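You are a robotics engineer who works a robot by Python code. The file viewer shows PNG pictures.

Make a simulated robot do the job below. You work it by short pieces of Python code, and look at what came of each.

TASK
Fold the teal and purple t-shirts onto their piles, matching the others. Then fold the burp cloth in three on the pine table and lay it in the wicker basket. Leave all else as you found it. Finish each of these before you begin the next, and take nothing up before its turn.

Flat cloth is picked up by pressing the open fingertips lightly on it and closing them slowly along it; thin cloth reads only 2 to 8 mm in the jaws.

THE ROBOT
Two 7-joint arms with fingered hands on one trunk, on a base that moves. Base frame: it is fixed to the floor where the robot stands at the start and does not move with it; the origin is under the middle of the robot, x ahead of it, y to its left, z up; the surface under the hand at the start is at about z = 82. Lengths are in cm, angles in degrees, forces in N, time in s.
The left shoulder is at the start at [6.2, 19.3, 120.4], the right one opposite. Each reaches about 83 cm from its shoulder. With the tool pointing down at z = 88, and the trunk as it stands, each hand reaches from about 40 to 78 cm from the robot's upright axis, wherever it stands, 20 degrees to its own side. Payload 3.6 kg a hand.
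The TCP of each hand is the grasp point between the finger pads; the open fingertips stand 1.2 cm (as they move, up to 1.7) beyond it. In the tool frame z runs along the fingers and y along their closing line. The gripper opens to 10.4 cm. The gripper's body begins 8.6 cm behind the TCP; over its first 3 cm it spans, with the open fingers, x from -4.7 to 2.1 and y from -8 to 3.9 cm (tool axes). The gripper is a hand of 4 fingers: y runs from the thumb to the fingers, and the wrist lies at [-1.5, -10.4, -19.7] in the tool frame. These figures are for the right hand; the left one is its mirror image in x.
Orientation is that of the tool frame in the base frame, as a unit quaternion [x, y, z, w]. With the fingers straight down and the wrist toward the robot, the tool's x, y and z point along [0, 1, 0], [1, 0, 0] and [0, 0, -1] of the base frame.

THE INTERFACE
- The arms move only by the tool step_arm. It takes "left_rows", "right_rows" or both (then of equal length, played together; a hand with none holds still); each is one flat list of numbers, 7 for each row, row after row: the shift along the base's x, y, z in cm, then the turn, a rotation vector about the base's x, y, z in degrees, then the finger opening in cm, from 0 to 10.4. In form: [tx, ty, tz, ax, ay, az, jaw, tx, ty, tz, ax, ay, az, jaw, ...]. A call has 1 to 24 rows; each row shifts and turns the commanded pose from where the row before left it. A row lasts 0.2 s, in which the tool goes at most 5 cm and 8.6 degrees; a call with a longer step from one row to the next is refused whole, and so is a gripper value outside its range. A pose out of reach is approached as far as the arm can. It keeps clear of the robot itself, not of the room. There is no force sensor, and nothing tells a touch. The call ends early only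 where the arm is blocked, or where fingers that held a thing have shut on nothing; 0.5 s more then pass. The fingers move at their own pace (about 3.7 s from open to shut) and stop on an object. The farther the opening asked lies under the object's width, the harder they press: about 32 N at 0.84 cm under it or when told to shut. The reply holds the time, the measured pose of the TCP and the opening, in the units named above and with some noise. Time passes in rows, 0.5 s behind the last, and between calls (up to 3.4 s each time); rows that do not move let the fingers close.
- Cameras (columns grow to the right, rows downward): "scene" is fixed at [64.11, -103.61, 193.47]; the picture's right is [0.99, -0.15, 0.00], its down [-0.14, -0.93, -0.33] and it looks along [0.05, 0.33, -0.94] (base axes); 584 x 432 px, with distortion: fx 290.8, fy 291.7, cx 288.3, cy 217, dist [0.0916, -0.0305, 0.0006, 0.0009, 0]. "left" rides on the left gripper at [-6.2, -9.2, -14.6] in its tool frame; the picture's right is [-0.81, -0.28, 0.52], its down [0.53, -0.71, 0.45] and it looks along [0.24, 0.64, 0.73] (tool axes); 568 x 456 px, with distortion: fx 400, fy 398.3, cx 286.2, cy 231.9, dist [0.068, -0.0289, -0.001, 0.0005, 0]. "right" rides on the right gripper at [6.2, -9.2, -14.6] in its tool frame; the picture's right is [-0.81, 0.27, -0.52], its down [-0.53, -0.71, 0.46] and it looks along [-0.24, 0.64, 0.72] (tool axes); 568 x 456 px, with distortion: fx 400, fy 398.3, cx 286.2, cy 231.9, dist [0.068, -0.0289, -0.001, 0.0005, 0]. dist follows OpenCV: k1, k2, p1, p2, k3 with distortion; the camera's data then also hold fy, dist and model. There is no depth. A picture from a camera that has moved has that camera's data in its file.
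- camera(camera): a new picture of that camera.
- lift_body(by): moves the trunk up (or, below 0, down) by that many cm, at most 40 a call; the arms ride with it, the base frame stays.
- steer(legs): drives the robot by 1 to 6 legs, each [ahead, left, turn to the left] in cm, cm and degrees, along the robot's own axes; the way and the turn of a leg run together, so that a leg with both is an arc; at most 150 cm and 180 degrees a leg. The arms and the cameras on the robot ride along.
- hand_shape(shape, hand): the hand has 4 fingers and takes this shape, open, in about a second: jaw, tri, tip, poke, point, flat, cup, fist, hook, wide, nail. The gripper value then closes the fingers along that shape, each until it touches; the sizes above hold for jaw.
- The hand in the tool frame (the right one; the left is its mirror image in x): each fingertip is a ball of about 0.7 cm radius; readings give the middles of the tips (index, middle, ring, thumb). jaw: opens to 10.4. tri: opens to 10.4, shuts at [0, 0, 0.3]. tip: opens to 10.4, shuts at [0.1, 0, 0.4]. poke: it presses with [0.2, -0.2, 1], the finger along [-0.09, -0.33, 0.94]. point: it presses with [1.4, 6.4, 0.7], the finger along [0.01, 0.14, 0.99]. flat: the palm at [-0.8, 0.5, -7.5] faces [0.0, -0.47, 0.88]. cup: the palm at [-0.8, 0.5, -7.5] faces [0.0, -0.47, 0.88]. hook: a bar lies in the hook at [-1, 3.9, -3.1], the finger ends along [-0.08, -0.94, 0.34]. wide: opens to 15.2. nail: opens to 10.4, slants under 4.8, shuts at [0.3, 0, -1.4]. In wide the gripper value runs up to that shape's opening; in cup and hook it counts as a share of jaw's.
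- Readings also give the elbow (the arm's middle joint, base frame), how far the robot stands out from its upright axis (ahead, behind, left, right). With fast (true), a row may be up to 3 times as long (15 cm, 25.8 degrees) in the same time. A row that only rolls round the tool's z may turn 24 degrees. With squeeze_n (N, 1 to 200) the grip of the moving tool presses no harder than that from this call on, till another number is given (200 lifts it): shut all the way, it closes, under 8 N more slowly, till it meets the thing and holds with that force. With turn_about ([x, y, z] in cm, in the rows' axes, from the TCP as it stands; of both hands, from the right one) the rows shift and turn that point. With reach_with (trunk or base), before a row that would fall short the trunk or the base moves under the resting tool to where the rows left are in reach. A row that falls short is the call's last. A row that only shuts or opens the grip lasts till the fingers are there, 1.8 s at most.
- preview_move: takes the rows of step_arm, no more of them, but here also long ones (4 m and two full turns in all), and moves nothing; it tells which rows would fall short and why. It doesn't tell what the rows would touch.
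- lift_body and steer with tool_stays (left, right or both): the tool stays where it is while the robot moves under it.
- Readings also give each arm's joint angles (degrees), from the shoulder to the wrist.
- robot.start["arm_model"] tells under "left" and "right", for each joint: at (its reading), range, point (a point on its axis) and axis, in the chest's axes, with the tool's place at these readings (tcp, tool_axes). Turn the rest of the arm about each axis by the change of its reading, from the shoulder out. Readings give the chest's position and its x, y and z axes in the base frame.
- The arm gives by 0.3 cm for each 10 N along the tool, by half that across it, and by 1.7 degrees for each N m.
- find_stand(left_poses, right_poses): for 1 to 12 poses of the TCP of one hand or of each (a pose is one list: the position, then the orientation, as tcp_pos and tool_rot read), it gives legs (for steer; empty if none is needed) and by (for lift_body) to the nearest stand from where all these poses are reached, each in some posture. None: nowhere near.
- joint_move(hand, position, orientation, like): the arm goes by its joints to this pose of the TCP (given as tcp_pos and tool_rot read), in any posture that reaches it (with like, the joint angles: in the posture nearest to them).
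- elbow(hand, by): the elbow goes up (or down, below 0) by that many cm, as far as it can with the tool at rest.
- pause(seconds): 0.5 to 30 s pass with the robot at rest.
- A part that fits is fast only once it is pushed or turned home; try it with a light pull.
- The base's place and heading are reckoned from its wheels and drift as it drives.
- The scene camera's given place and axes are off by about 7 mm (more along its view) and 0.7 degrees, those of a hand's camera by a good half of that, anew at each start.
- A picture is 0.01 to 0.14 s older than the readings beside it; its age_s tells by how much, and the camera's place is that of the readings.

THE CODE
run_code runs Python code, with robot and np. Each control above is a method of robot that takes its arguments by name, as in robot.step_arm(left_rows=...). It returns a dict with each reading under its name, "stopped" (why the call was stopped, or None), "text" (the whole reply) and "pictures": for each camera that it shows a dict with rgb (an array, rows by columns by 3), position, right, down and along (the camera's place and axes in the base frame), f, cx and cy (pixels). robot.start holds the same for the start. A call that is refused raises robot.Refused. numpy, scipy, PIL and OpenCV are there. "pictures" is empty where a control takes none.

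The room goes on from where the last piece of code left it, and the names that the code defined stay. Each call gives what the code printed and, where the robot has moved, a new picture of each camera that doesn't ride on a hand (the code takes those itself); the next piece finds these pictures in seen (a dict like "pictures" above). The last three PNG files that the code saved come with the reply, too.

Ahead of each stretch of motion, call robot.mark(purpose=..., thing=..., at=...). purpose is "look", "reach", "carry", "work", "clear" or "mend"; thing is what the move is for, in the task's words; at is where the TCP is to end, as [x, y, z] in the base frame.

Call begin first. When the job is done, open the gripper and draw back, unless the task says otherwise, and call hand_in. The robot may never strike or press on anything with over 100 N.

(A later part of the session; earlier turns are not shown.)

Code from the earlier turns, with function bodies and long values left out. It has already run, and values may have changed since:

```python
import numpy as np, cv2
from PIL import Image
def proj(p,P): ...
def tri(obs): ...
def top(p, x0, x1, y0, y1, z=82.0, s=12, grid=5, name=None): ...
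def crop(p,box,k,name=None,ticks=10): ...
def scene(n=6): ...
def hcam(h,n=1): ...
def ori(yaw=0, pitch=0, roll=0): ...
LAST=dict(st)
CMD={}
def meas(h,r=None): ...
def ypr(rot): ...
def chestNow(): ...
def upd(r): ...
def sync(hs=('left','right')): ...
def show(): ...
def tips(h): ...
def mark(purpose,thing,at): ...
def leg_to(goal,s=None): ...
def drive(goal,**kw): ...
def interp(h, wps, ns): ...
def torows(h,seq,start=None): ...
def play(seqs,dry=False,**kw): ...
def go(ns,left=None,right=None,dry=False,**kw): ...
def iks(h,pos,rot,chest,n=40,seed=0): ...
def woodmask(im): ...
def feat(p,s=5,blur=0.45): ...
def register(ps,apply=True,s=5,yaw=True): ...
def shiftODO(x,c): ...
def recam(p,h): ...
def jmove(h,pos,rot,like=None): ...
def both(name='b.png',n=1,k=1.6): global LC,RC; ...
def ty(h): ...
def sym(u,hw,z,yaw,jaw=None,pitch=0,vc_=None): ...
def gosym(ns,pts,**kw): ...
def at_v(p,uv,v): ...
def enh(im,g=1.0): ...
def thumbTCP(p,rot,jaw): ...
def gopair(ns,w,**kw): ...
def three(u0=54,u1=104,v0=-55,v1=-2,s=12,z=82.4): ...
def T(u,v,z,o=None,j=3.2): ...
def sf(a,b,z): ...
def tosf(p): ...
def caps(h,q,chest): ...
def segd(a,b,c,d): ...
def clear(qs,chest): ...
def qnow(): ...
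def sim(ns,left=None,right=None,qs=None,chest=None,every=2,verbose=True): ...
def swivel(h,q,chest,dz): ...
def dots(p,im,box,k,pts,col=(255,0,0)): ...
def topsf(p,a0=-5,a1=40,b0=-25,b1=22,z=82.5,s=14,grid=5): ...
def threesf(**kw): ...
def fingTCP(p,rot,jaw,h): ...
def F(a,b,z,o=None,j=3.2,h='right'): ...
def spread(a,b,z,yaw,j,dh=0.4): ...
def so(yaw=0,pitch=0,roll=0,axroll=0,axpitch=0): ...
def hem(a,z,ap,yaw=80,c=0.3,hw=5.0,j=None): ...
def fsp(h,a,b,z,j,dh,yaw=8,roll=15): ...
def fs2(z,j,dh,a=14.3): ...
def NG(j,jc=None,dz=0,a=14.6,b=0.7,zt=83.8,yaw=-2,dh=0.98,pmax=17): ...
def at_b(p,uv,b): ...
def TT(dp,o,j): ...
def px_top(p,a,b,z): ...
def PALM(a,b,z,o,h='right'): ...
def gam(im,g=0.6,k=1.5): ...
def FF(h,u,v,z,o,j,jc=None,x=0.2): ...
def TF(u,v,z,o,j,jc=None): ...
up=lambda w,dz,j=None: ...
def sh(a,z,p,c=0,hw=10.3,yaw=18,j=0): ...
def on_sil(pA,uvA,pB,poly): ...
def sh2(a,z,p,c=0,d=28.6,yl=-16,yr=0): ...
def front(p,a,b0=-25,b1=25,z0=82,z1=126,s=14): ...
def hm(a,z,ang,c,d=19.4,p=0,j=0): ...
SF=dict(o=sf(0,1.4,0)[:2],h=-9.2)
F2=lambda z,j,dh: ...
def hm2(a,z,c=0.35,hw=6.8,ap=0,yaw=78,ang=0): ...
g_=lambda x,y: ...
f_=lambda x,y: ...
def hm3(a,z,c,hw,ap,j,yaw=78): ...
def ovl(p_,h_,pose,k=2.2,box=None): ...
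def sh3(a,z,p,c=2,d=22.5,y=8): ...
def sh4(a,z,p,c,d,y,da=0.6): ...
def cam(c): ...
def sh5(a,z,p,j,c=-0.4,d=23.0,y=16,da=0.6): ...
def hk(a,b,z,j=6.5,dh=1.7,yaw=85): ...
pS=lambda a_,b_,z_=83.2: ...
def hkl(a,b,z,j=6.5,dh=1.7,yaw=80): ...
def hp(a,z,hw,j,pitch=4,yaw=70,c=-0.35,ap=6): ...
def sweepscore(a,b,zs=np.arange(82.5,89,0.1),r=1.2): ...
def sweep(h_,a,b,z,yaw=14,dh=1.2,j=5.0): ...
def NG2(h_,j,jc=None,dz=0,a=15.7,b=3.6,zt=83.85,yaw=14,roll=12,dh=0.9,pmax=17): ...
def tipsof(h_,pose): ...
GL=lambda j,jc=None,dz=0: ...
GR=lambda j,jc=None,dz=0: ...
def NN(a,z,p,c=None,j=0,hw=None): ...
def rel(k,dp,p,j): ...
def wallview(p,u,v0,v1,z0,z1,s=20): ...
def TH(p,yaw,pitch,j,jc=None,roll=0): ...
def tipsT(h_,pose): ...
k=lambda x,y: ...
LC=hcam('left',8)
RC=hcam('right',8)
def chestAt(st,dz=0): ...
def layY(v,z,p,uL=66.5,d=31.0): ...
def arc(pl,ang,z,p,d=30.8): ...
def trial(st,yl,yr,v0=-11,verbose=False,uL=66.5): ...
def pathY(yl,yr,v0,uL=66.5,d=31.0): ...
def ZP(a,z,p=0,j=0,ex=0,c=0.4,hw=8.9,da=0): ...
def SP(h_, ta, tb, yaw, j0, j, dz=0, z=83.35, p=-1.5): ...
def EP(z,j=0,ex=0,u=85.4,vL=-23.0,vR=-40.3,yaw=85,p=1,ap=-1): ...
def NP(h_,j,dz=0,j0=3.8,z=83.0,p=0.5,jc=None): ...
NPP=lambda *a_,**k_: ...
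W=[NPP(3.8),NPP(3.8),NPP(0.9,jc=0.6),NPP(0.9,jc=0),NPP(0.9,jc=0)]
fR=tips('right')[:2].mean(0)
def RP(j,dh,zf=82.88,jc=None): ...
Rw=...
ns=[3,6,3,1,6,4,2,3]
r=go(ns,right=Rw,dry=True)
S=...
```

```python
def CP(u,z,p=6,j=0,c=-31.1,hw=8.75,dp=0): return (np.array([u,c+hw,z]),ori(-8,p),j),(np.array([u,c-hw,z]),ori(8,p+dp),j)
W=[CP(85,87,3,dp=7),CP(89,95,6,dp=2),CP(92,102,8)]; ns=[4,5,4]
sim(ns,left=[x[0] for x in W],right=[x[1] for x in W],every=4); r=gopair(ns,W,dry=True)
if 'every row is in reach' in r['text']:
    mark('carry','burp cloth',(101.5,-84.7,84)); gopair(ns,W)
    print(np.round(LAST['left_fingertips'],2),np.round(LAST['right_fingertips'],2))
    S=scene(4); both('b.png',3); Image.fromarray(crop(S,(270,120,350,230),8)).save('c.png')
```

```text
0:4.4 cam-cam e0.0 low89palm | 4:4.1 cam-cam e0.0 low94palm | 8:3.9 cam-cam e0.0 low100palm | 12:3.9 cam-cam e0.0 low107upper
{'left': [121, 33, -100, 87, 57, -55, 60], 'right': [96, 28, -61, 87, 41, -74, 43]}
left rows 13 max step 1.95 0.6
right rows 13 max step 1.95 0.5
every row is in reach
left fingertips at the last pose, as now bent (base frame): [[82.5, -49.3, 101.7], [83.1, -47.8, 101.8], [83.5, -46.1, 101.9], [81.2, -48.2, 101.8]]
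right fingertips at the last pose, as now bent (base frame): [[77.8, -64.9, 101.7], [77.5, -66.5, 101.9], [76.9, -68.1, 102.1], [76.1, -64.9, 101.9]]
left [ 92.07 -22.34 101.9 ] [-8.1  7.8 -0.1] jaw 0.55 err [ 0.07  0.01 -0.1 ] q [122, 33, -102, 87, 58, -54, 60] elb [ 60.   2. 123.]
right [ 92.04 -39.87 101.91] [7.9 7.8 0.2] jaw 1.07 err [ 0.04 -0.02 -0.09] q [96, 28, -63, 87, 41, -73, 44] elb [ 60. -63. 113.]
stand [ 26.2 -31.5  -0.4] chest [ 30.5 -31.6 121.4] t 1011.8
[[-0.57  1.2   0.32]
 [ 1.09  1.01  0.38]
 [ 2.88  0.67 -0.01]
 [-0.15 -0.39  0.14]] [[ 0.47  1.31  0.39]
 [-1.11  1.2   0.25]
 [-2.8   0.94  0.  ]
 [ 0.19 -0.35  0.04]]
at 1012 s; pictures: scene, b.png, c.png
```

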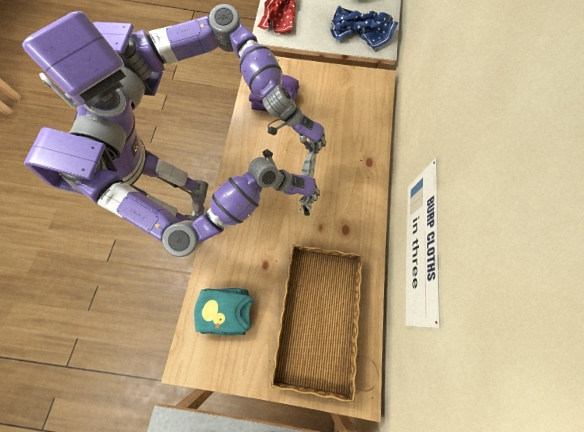

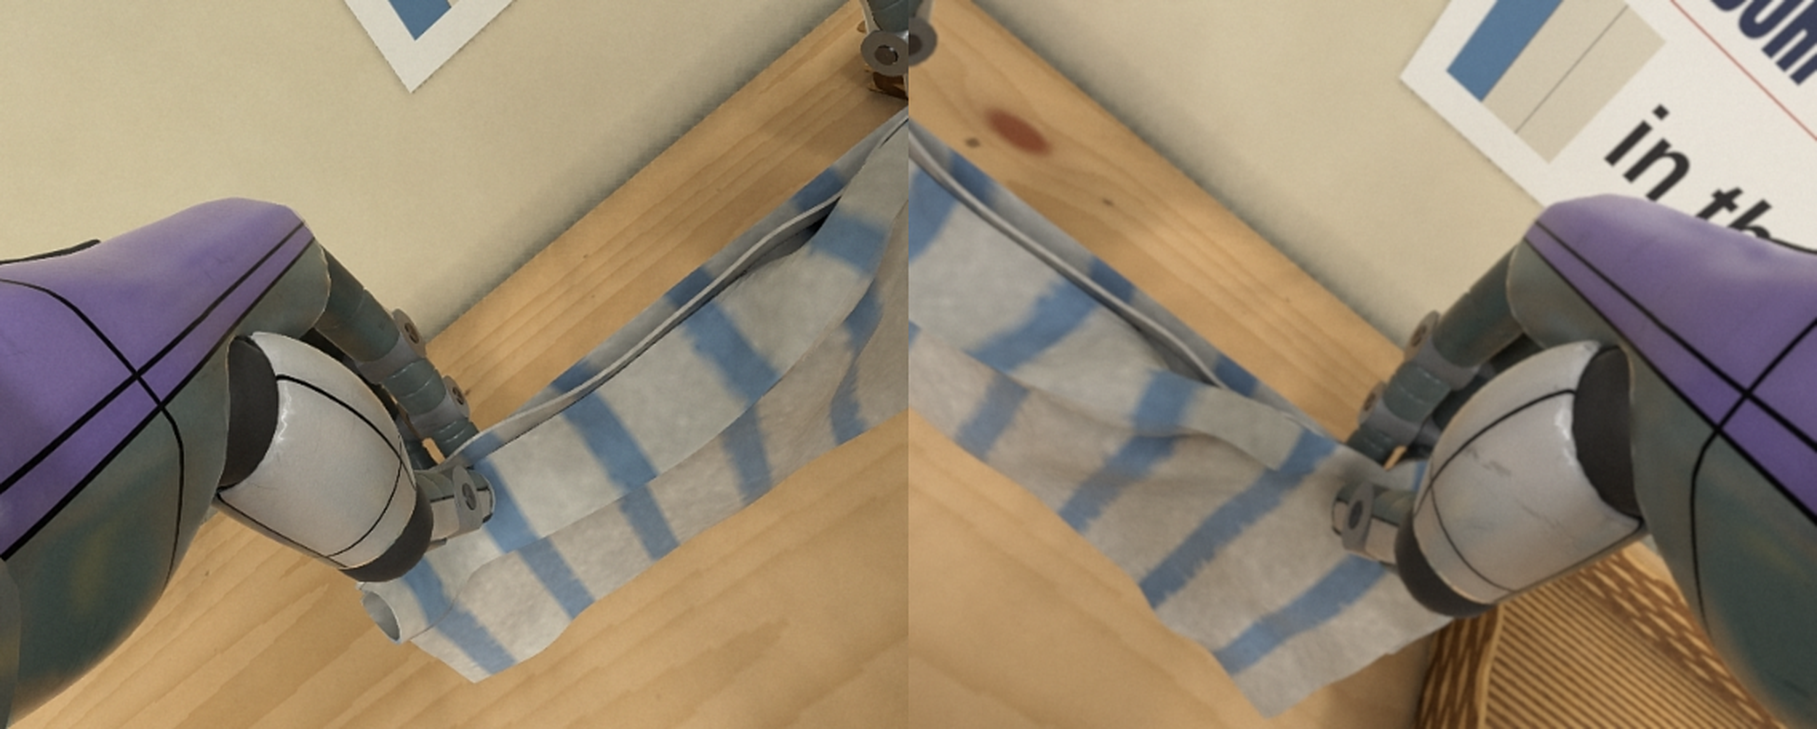

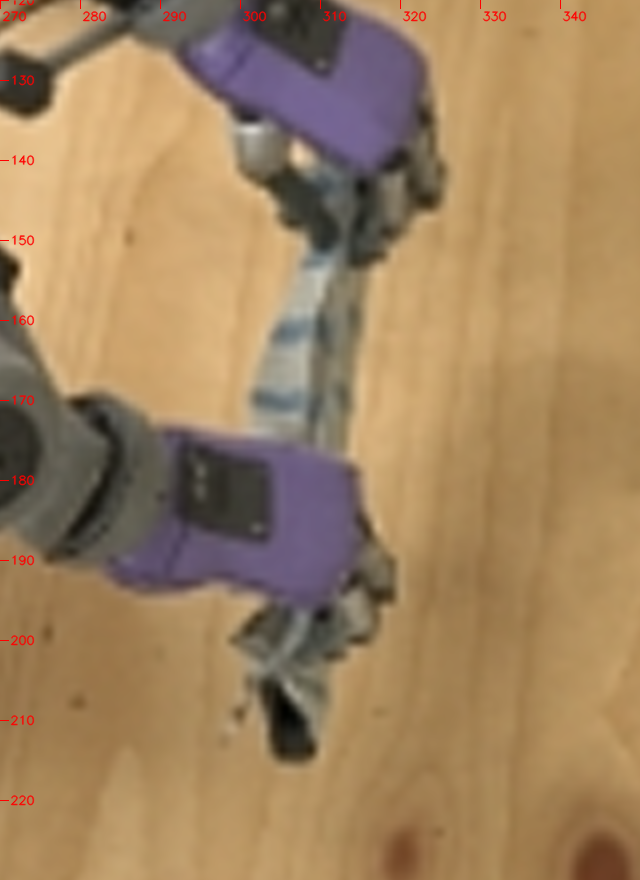

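```python
print(tri([(RC,((1268-909)/1.6,717/1.6)),(S,(298.5,212))]), tri([(LC,(757/1.6,500/1.6)),(RC,((975-909)/1.6,455/1.6))]))
gopair([3],[CP(94,104,9)])
goal=(38.3,-73,-1.5); print(leg_to(goal))
r=drive(goal); print(r['stopped']); CMD['left'][2]=0; CMD['right'][2]=0
S=scene(4); both('b.png',3); Image.fromarray(np.hstack([top(p_,85,122,-104,-50,z=83,s=11) for p_ in (LC,RC,S)])).save('c.png')
```

```text
(array([ 90.25712923, -43.1305665 ,  91.5732648 ]), [array([ 0.2, -4.2]), array([-0.5,  0.2])]) (array([ 92.34542143, -29.24334336,  90.82650903]), [array([1.5, 1.6]), array([ 1.5, -1.7])])
left [ 94.05 -22.27 103.92] [-8.2  8.8  0.2] jaw 0.55 err [ 0.05  0.08 -0.08] q [123, 31, -100, 82, 61, -54, 56] elb [ 60.   1. 124.]
right [ 93.99 -39.87 104.  ] [7.9 8.8 0.3] jaw 1.07 err [-0.01 -0.02  0.  ] q [99, 26, -62, 81, 42, -72, 41] elb [ 61. -62. 114.]
stand [ 26.2 -31.5  -0.4] chest [ 30.5 -31.6 121.4] t 1013.4
[12.74, -41.27, -1.12]
left [106.41 -65.36 103.91] [-9.7  8.8  0.1] jaw 0.55 err [0. 0. 0.] q [123, 31, -100, 82, 61, -54, 56] elb [ 73. -41. 124.]
right [105.92 -82.93 103.93] [6.4 8.8 0.4] jaw 1.07 err [0. 0. 0.] q [99, 26, -62, 81, 42, -72, 41] elb [  72. -104.  114.]
stand [ 38.5 -72.8  -1.8] chest [ 42.7 -73.  121.4] t 1018.0
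None
at 1019 s; pictures: scene, b.png, c.png
```

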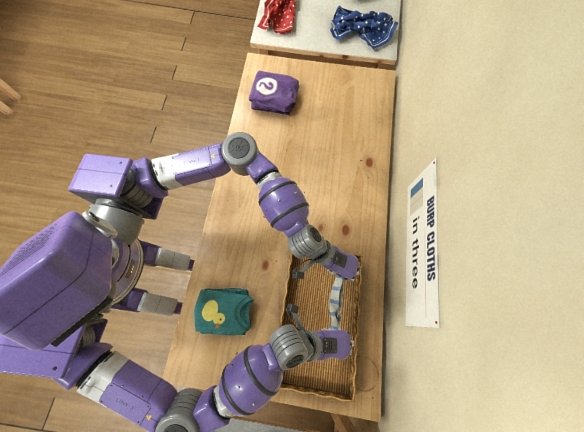

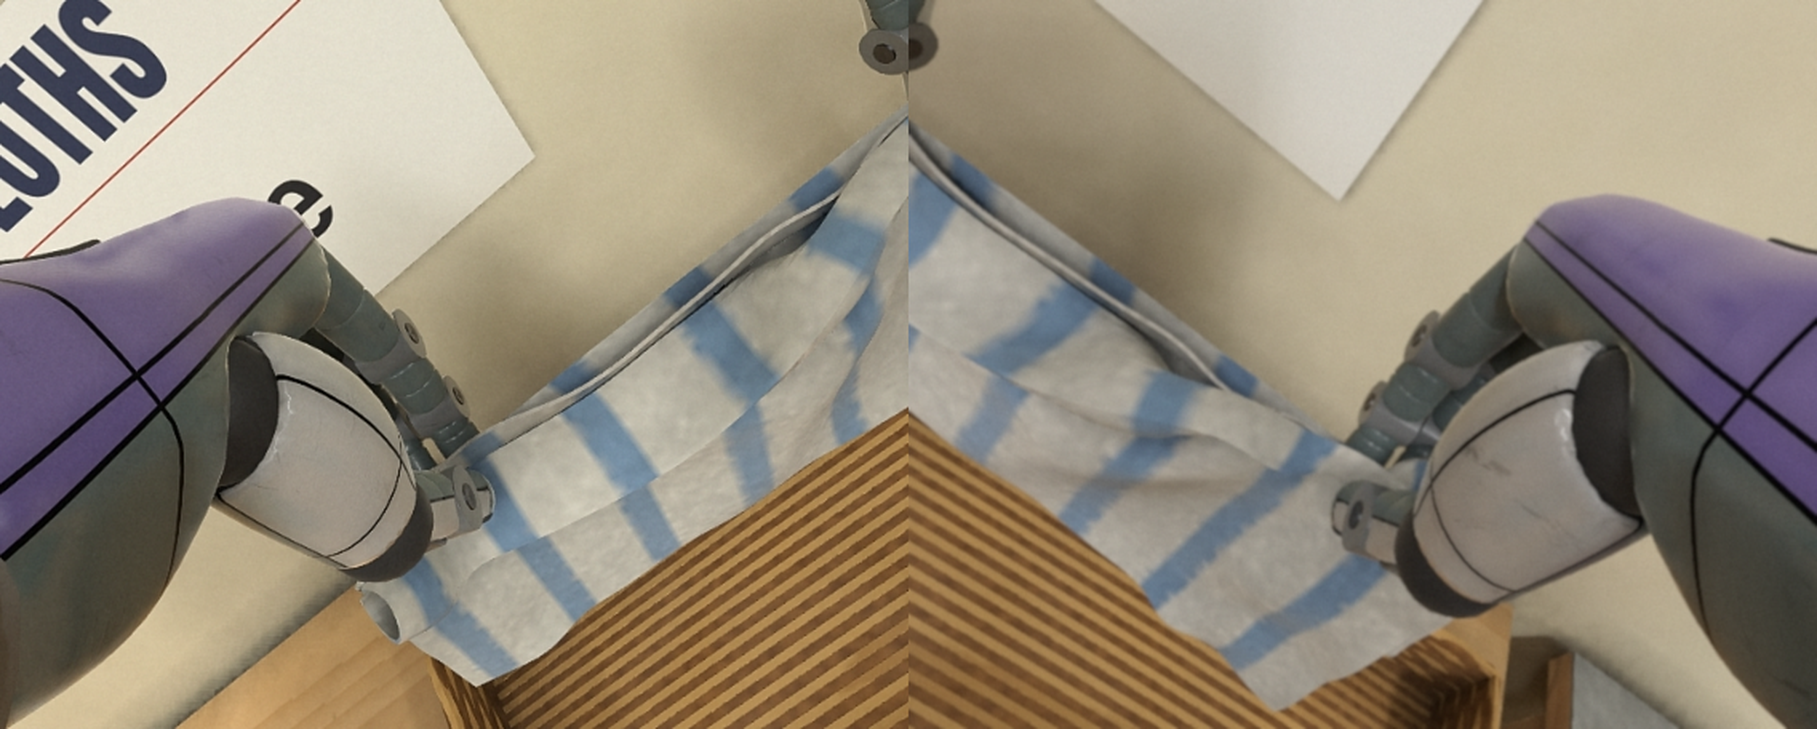

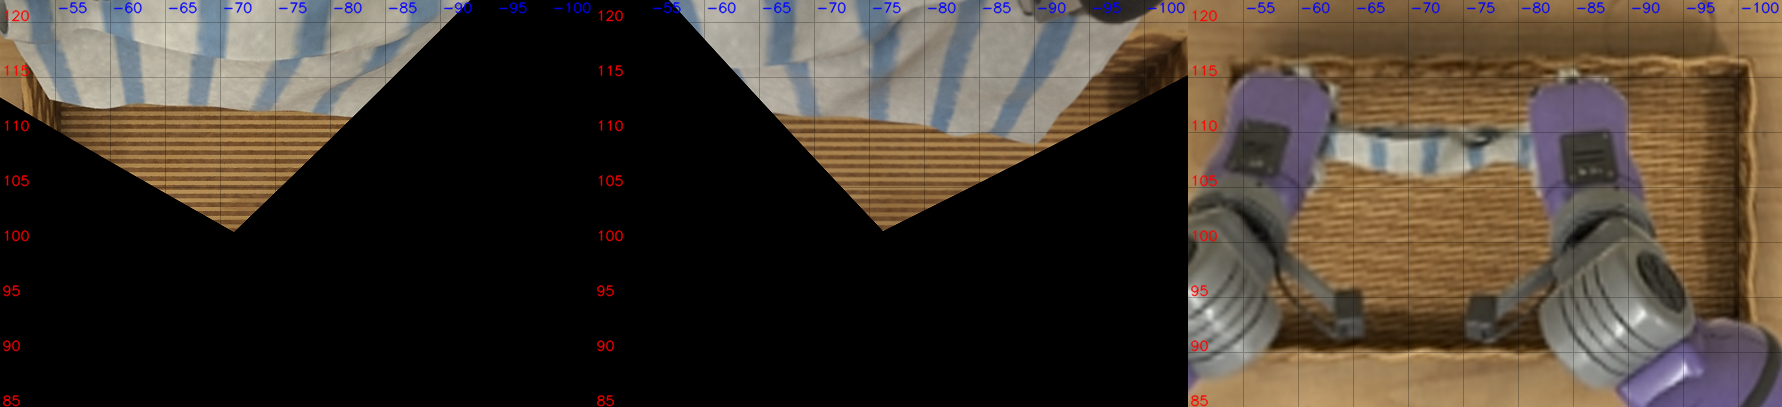

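```python
show(); S=scene(4); LC=hcam('left',4); RC=hcam('right',4)
def mk(p_,box,k):
    im=crop(dict(p_,rgb=gam(p_['rgb'],0.7,1.0)),box,k,ticks=0)
    for z_,col,(u0,u1,v0,v1) in ((83,(0,255,0),(90.6,114.6,-55,-99.6)),(89,(255,0,255),(90,115.2,-54.6,-100))):
        t=np.linspace(0,1,30)[:,None]; C=np.array([[u0,v0,z_],[u1,v0,z_],[u1,v1,z_],[u0,v1,z_],[u0,v0,z_]])
        for q_ in proj(p_,np.vstack([C[i]*(1-t)+C[i+1]*t for i in range(4)])): cv2.circle(im,(int((q_[0]-box[0])*k),int((q_[1]-box[1])*k)),2,col,-1)
    return im
Image.fromarray(np.hstack([mk(LC,(200,300,440,456),3.6),mk(RC,(200,300,440,456),3.6)])).save('a.png')
Image.fromarray(mk(S,(255,230,385,415),4.5)).save('c.png')
```

```text
left [106.41 -65.36 103.91] [-9.7  8.8  0.1] jaw 0.55 err [0. 0. 0.] q [123, 31, -100, 82, 61, -54, 56] elb [ 73. -41. 124.]
right [105.92 -82.93 103.93] [6.4 8.8 0.4] jaw 1.07 err [0. 0. 0.] q [99, 26, -62, 81, 42, -72, 41] elb [  72. -104.  114.]
stand [ 38.5 -72.8  -1.8] chest [ 42.7 -73.  121.4] t 1018.0
at 1019 s; pictures: a.png, c.png
```

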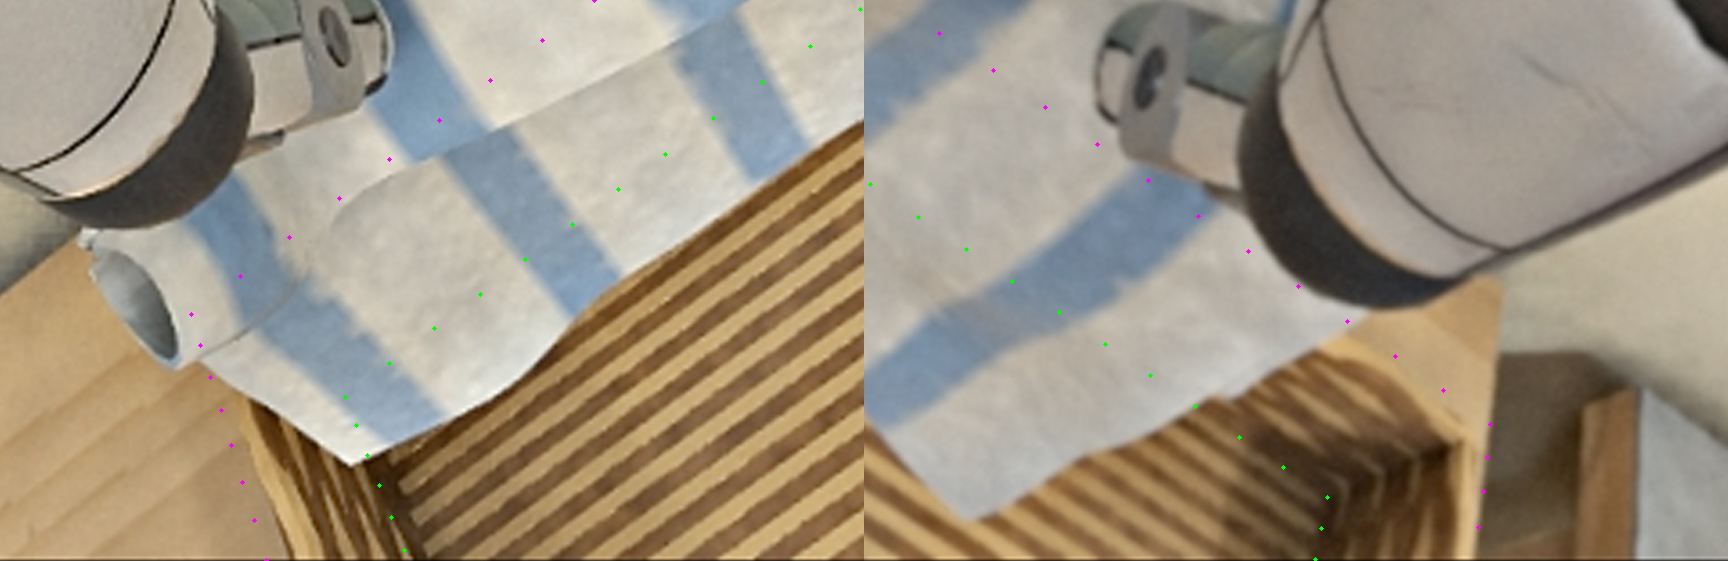

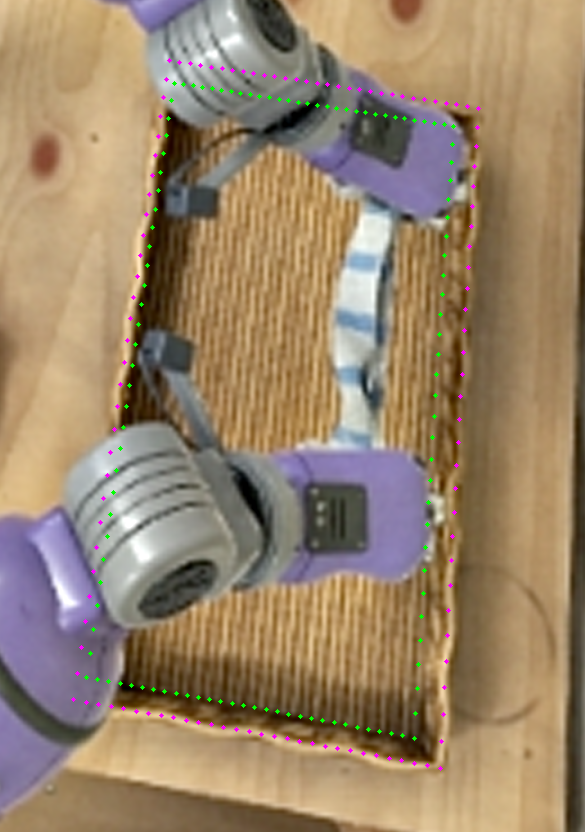

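```python
CMD['left'][2]=0; CMD['right'][2]=0; kw=dict(c=-76.3,hw=8.8)
W=[CP(111,97,12,**kw),CP(109.5,93.3,12,**kw),CP(105.5,88.5,10,**kw),CP(102.3,85.6,7,**kw),CP(101.3,84.7,6,**kw)]; ns=[5,3,4,3,3]
sim(ns,left=[x[0] for x in W],right=[x[1] for x in W],every=3); r=gopair(ns,W,dry=True)
if 'every row is in reach' in r['text']:
    mark('carry','burp cloth',W[-1][1][0]); gopair(ns,W)
    S=scene(4); both('b.png',3); Image.fromarray(np.hstack([top(p_,88,118,-96,-57,z=83.3,s=15) for p_ in (LC,RC,S)])).save('c.png')
```

```text
2:4.3 cam-cam e0.0 low105palm | 5:4.3 cam-cam e0.0 low101palm | 8:4.3 cam-cam e0.0 low97palm | 11:4.2 cam-cam e0.0 low94palm | 14:4.0 cam-cam e0.0 low91palm | 17:3.9 cam-cam e0.0 low90palm
{'left': [103, 28, -105, 84, 36, -49, 77], 'right': [79, 31, -67, 84, 30, -56, 46]}
left rows 18 max step 2.29 1.0
right rows 18 max step 2.4 1.0
every row is in reach
left fingertips at the last pose, as now bent (base frame): [[77.9, -95.3, 84.4], [78.5, -93.7, 84.4], [78.8, -91.9, 84.8], [76.7, -94.2, 84.6]]
right fingertips at the last pose, as now bent (base frame): [[73.3, -110.8, 84.5], [72.9, -112.4, 84.7], [72.3, -114.0, 84.8], [71.5, -110.8, 84.7]]
left [101.36 -67.5   84.76] [-7.9  6.1  0. ] jaw 0.55 err [ 0.06 -0.    0.06] q [103, 28, -105, 84, 36, -50, 77] elb [ 74. -43. 114.]
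right [101.29 -85.04  84.73] [ 8.2  6.  -0. ] jaw 1.07 err [-0.01  0.06  0.03] q [78, 31, -66, 84, 30, -56, 45] elb [  67. -107.  105.]
stand [ 38.5 -72.8  -1.8] chest [ 42.6 -73.  121.4] t 1023.0
at 1023 s; pictures: scene, b.png, c.png
```

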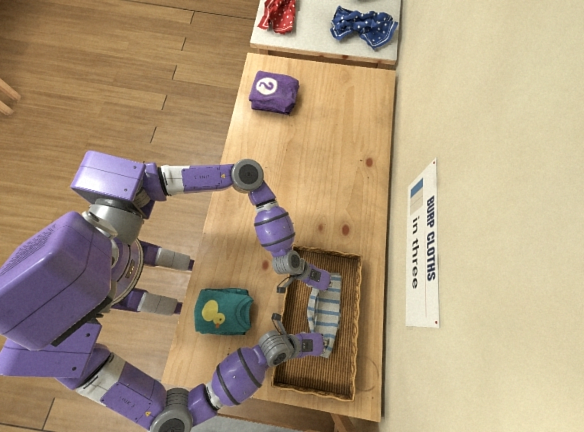

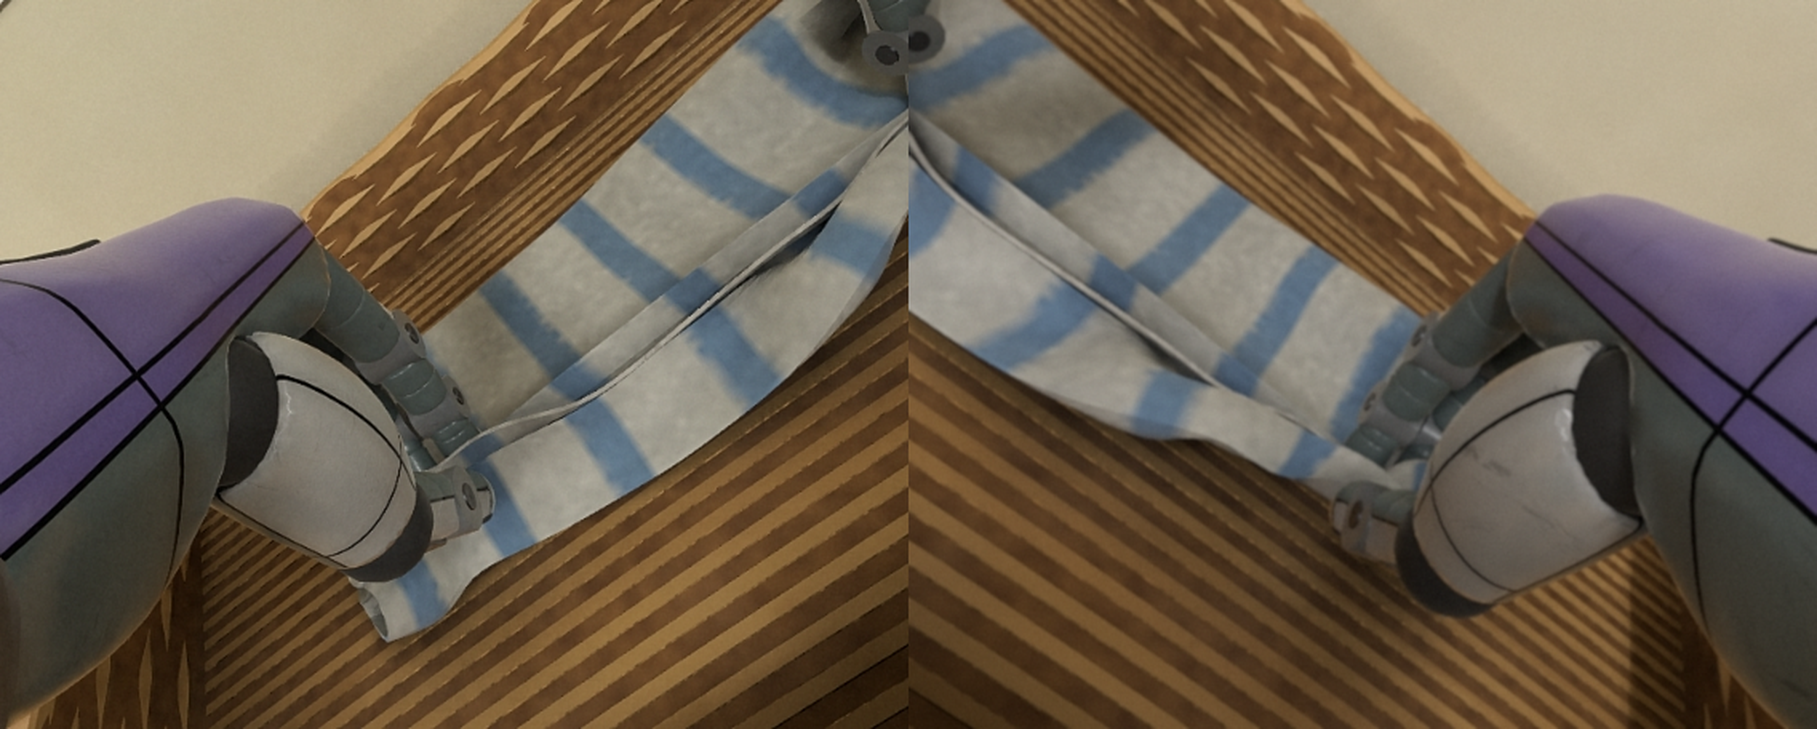

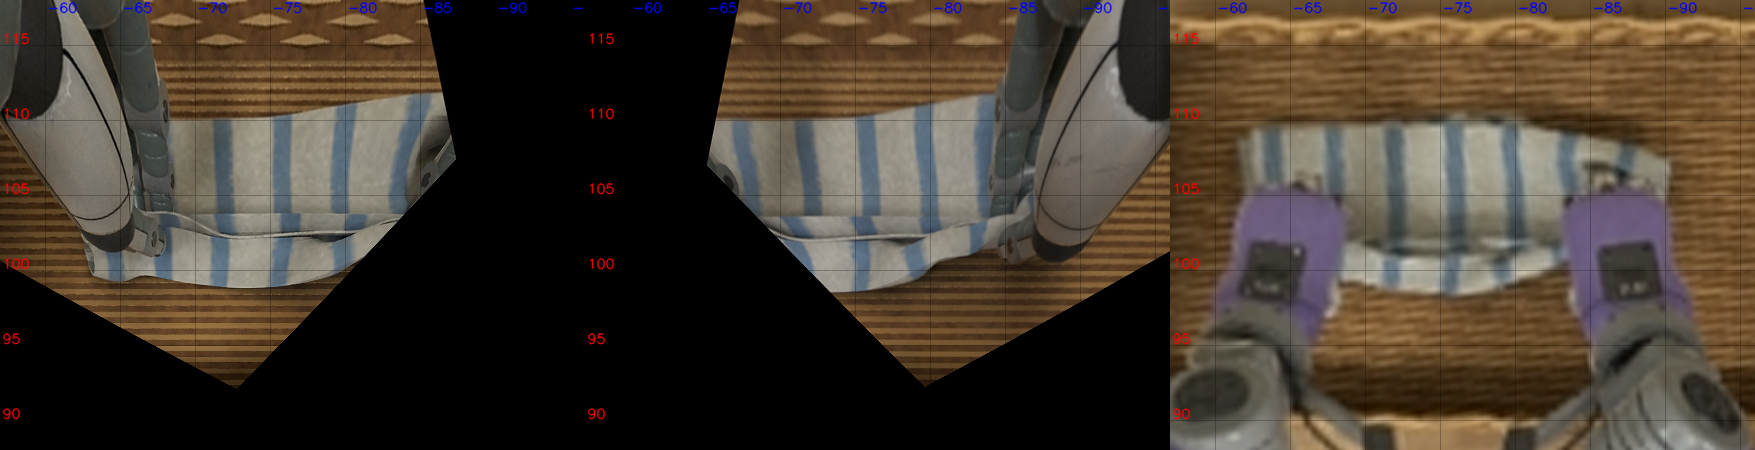

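```python
SF['o']=np.array([0.,0.]); SF['h']=0.
LC=hcam('left',6); RC=hcam('right',6); S=scene(10)
for u_ in (105,106.5,108,109): print(u_,[(v_,)+tuple(float(x) for x in sweepscore(u_,v_,zs=np.arange(82,88,0.1),r=1.0)) for v_ in (-71.8,-75.6,-79.3)])
print('floor',[tuple(float(x) for x in sweepscore(u_,v_,zs=np.arange(81.5,85,0.1),r=1.8)) for u_,v_ in ((96.5,-75.5),(112.3,-74),(112.3,-77))])
print(tri([(LC,(745/1.6,35/1.6)),(RC,((1415-909)/1.6,318/1.6))]), tri([(LC,(652/1.6,122/1.6)),(RC,((1322-909)/1.6,248/1.6))]))
Image.fromarray(crop(S,(295,262,355,372),9)).save('c.png')
```

```text
105 [(-71.8, 83.0, 0.98), (-75.6, 83.0, 0.96), (-79.3, 83.0, 0.95)]
106.5 [(-71.8, 83.1, 0.97), (-75.6, 82.9, 0.99), (-79.3, 82.8, 0.99)]
108 [(-71.8, 83.6, 0.98), (-75.6, 83.2, 0.97), (-79.3, 83.6, 0.93)]
109 [(-71.8, 83.7, 0.98), (-75.6, 83.4, 0.97), (-79.3, 84.1, 0.95)]
floor [(84.9, 0.1), (82.7, 0.93), (82.9, 0.95)]
(array([109.97166156, -83.75044903,  84.39461187]), [array([0.7, 0.9]), array([ 0.7, -0.8])]) (array([109.00065321, -79.42765365,  84.79460458]), [array([0.5, 0.7]), array([ 0.5, -0.6])])
at 1023 s; pictures: c.png
```

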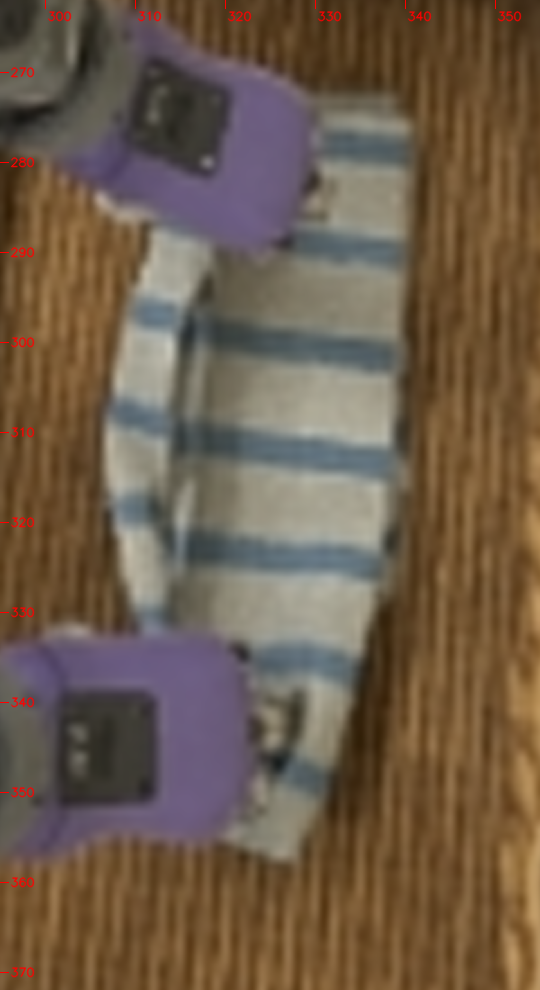

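```python
def BP(h_,f,j,dh,zf,jc=None,pmax=9):
    sg=1 if h_=='right' else -1
    zt=np.interp(j,[0.5,0.9,2,3.8],[0,0.08,0.2,0.3]); p=np.degrees(np.arcsin((dh+0.4-zt)/(j+1.38))); o=ori(8*sg,np.clip(p,-12,pmax))
    return (np.array([f[0],f[1],zf])-o.apply([-0.25*sg,j/2+0.68,0.4]),o,j if jc is None else jc)
fL,fR=(101.3,-65.3),(101.3,-82.6)
BB=lambda *a_,**k_:(BP('left',fL,*a_,**k_),BP('right',fR,*a_,**k_))
print(tips('left')[:2].mean(0),tips('right')[:2].mean(0))
W=[BB(1.0,0.05,84.2,jc=0),BB(1.0,0.1,83.6,jc=0),BB(2.2,0.15,83.58),BB(4.4,0.15,83.58),BB(4.4,0.15,83.58),BB(4.4,-0.1,87)]; ns=[5,3,4,6,2,3]
for w_ in W[1:4]: print(np.round(w_[1][0],2),np.round(ypr(w_[1][1]),1),tipsT('right',w_[1]))
r=gopair(ns,W,dry=True)
if 'every row is in reach' in r['text']:
    mark('carry','burp cloth',W[1][1][0]); gopair(ns[:2],W[:2])
    S=scene(4); Image.fromarray(crop(S,(295,255,355,372),8)).save('a.png')
    if max(abs(meas(h_)[0][2]-CMD[h_][0][2]) for h_ in ('left','right'))<0.5:
        mark('clear','burp cloth',W[-1][1][0]); gopair(ns[2:],W[2:])
    S=scene(4); both('b.png',3); Image.fromarray(np.hstack([top(p_,88,118,-94,-55,z=83.2,s=15) for p_ in (LC,RC,S)])).save('c.png')
```

```text
[102.51922995 -67.39889964  84.53035543] [102.60107957 -85.17109265  84.54338468]
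[100.05 -82.52  83.81] [8. 9. 0.] [[100.7, -81.8, 83.6], [100.9, -83.5, 83.6], [101.2, -85.1, 83.9], [99.4, -82.6, 83.4]]
[ 99.47 -82.6   83.81] [8.  5.4 0. ] [[101.2, -81.8, 83.6], [101.4, -83.4, 83.6], [101.7, -85.1, 84.0], [97.7, -82.8, 83.3]]
[ 98.4  -82.76  83.86] [ 8.   2.5 -0. ] [[101.2, -81.8, 83.6], [101.4, -83.4, 83.6], [101.7, -85.1, 84.0], [95.5, -83.2, 83.4]]
left rows 23 max step 1.76 0.9
right rows 23 max step 1.76 0.9
every row is in reach
left fingertips at the last pose, as now bent (base frame): [[75.9, -92.2, 87.0], [76.4, -90.5, 87.0], [76.8, -88.8, 87.4], [74.6, -91.1, 87.3]]
right fingertips at the last pose, as now bent (base frame): [[71.2, -107.7, 87.0], [70.8, -109.3, 87.2], [70.2, -110.9, 87.4], [69.5, -107.7, 87.4]]
left [100.11 -65.43  84.16] [-8.   9.3 -0.2] jaw 0.49 err [ 0.07 -0.05  0.35] q [100, 33, -104, 90, 27, -49, 82] elb [ 72. -40. 113.]
right [100.06 -82.49  83.91] [ 8.1  9.  -0.1] jaw 1.04 err [0.01 0.04 0.1 ] q [76, 29, -67, 87, 23, -57, 51] elb [  66. -106.  104.]
stand [ 38.5 -72.8  -1.8] chest [ 42.6 -73.  121.5] t 1025.0
left [ 98.36 -65.12  87.42] [-7.8 -0.1 -0.1] jaw 4.26 err [-0.05  0.02  0.02] q [108, 34, -105, 92, 46, -54, 71] elb [ 73. -40. 116.]
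right [ 98.41 -82.73  87.44] [8.1 0.3 0. ] jaw 4.45 err [-0.    0.02  0.04] q [81, 30, -65, 89, 35, -68, 46] elb [  68. -106.  106.]
stand [ 38.5 -72.8  -1.8] chest [ 42.6 -73.  121.5] t 1028.6
at 1029 s; pictures: scene, a.png, b.png, c.png
```

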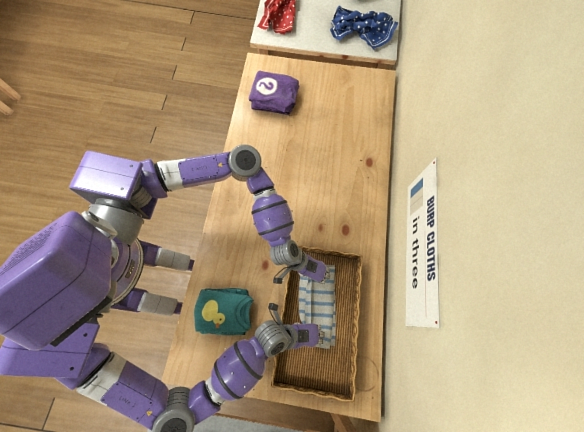

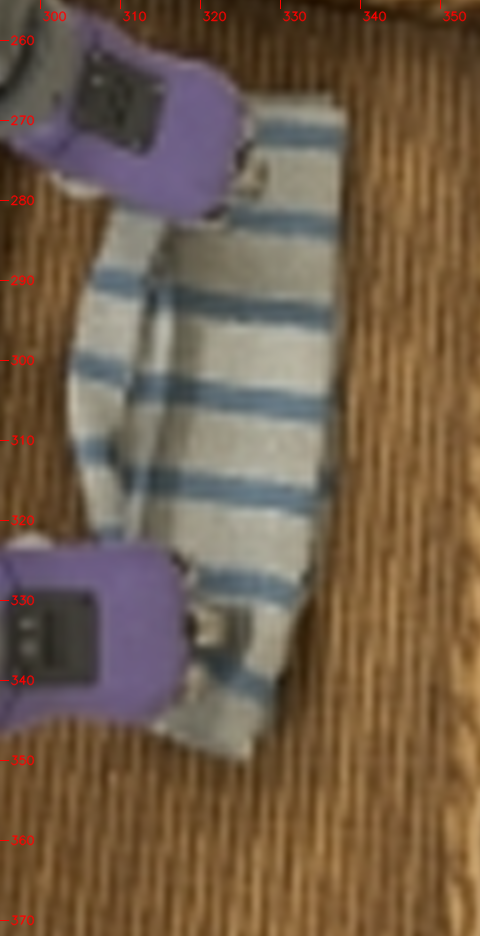

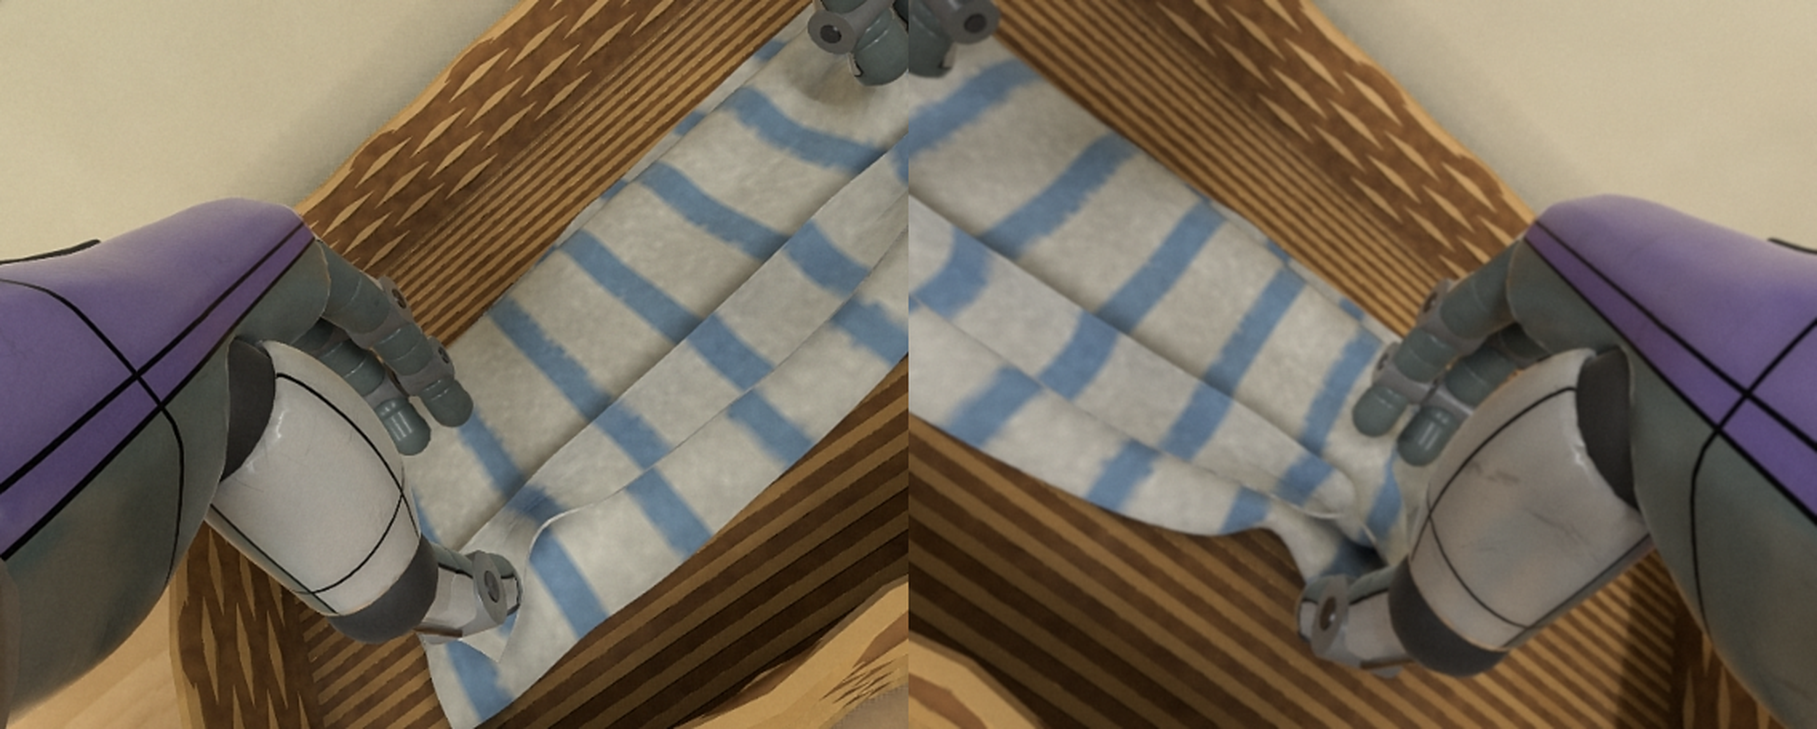

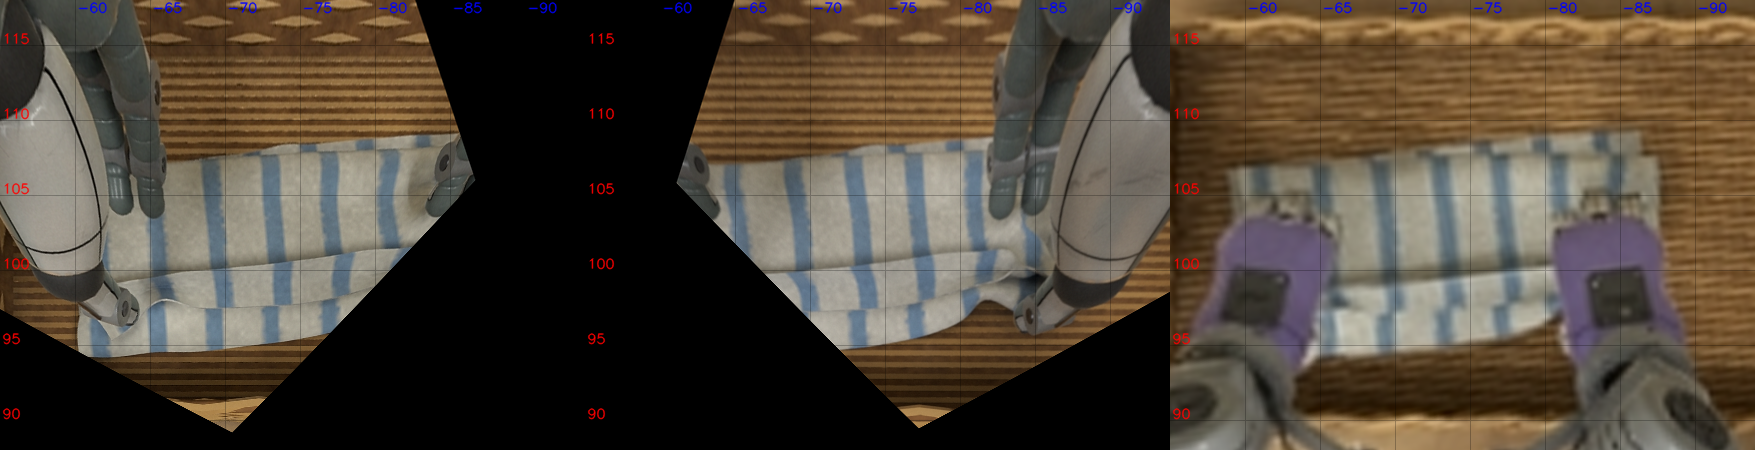

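```python
W=[((np.array([96,-61.5,96.]),ori(-12,0),4.4),(np.array([96,-87,96.]),ori(14,0),4.4))]
r=gopair([5],W,dry=True)
if 'every row is in reach' in r['text']:
    mark('clear','burp cloth',W[-1][1][0]); gopair([5],W)
    S=scene(6); both('b.png',4); Image.fromarray(np.hstack([top(p_,88,118,-94,-55,z=83.2,s=15) for p_ in (LC,RC,S)])).save('c.png')
    Image.fromarray(crop(dict(RC,rgb=gam(RC['rgb'],0.8,1.0)),(60,200,340,456),3.6)).save('a.png')
```

```text
left rows 5 max step 1.93 0.8
right rows 5 max step 1.98 1.2
every row is in reach
left fingertips at the last pose, as now bent (base frame): [[76.1, -88.9, 95.6], [76.9, -87.4, 95.6], [77.7, -86.0, 95.9], [71.2, -85.4, 95.7]]
right fingertips at the last pose, as now bent (base frame): [[69.2, -110.9, 95.6], [69.1, -112.6, 95.6], [69.1, -114.3, 96.0], [63.3, -111.2, 95.7]]
left [ 96.01 -61.48  96.03] [-12.   -0.   -0.3] jaw 4.3 err [0.01 0.02 0.03] q [118, 45, -103, 104, 57, -57, 62] elb [ 70. -35. 121.]
right [ 96.   -86.98  96.02] [13.9  0.2 -0.3] jaw 4.45 err [-0.    0.02  0.02] q [87, 40, -61, 101, 48, -74, 38] elb [  66. -111.  110.]
stand [ 38.5 -72.8  -1.8] chest [ 42.6 -73.  121.4] t 1030.1
at 1030 s; pictures: scene, b.png, c.png, a.png
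```

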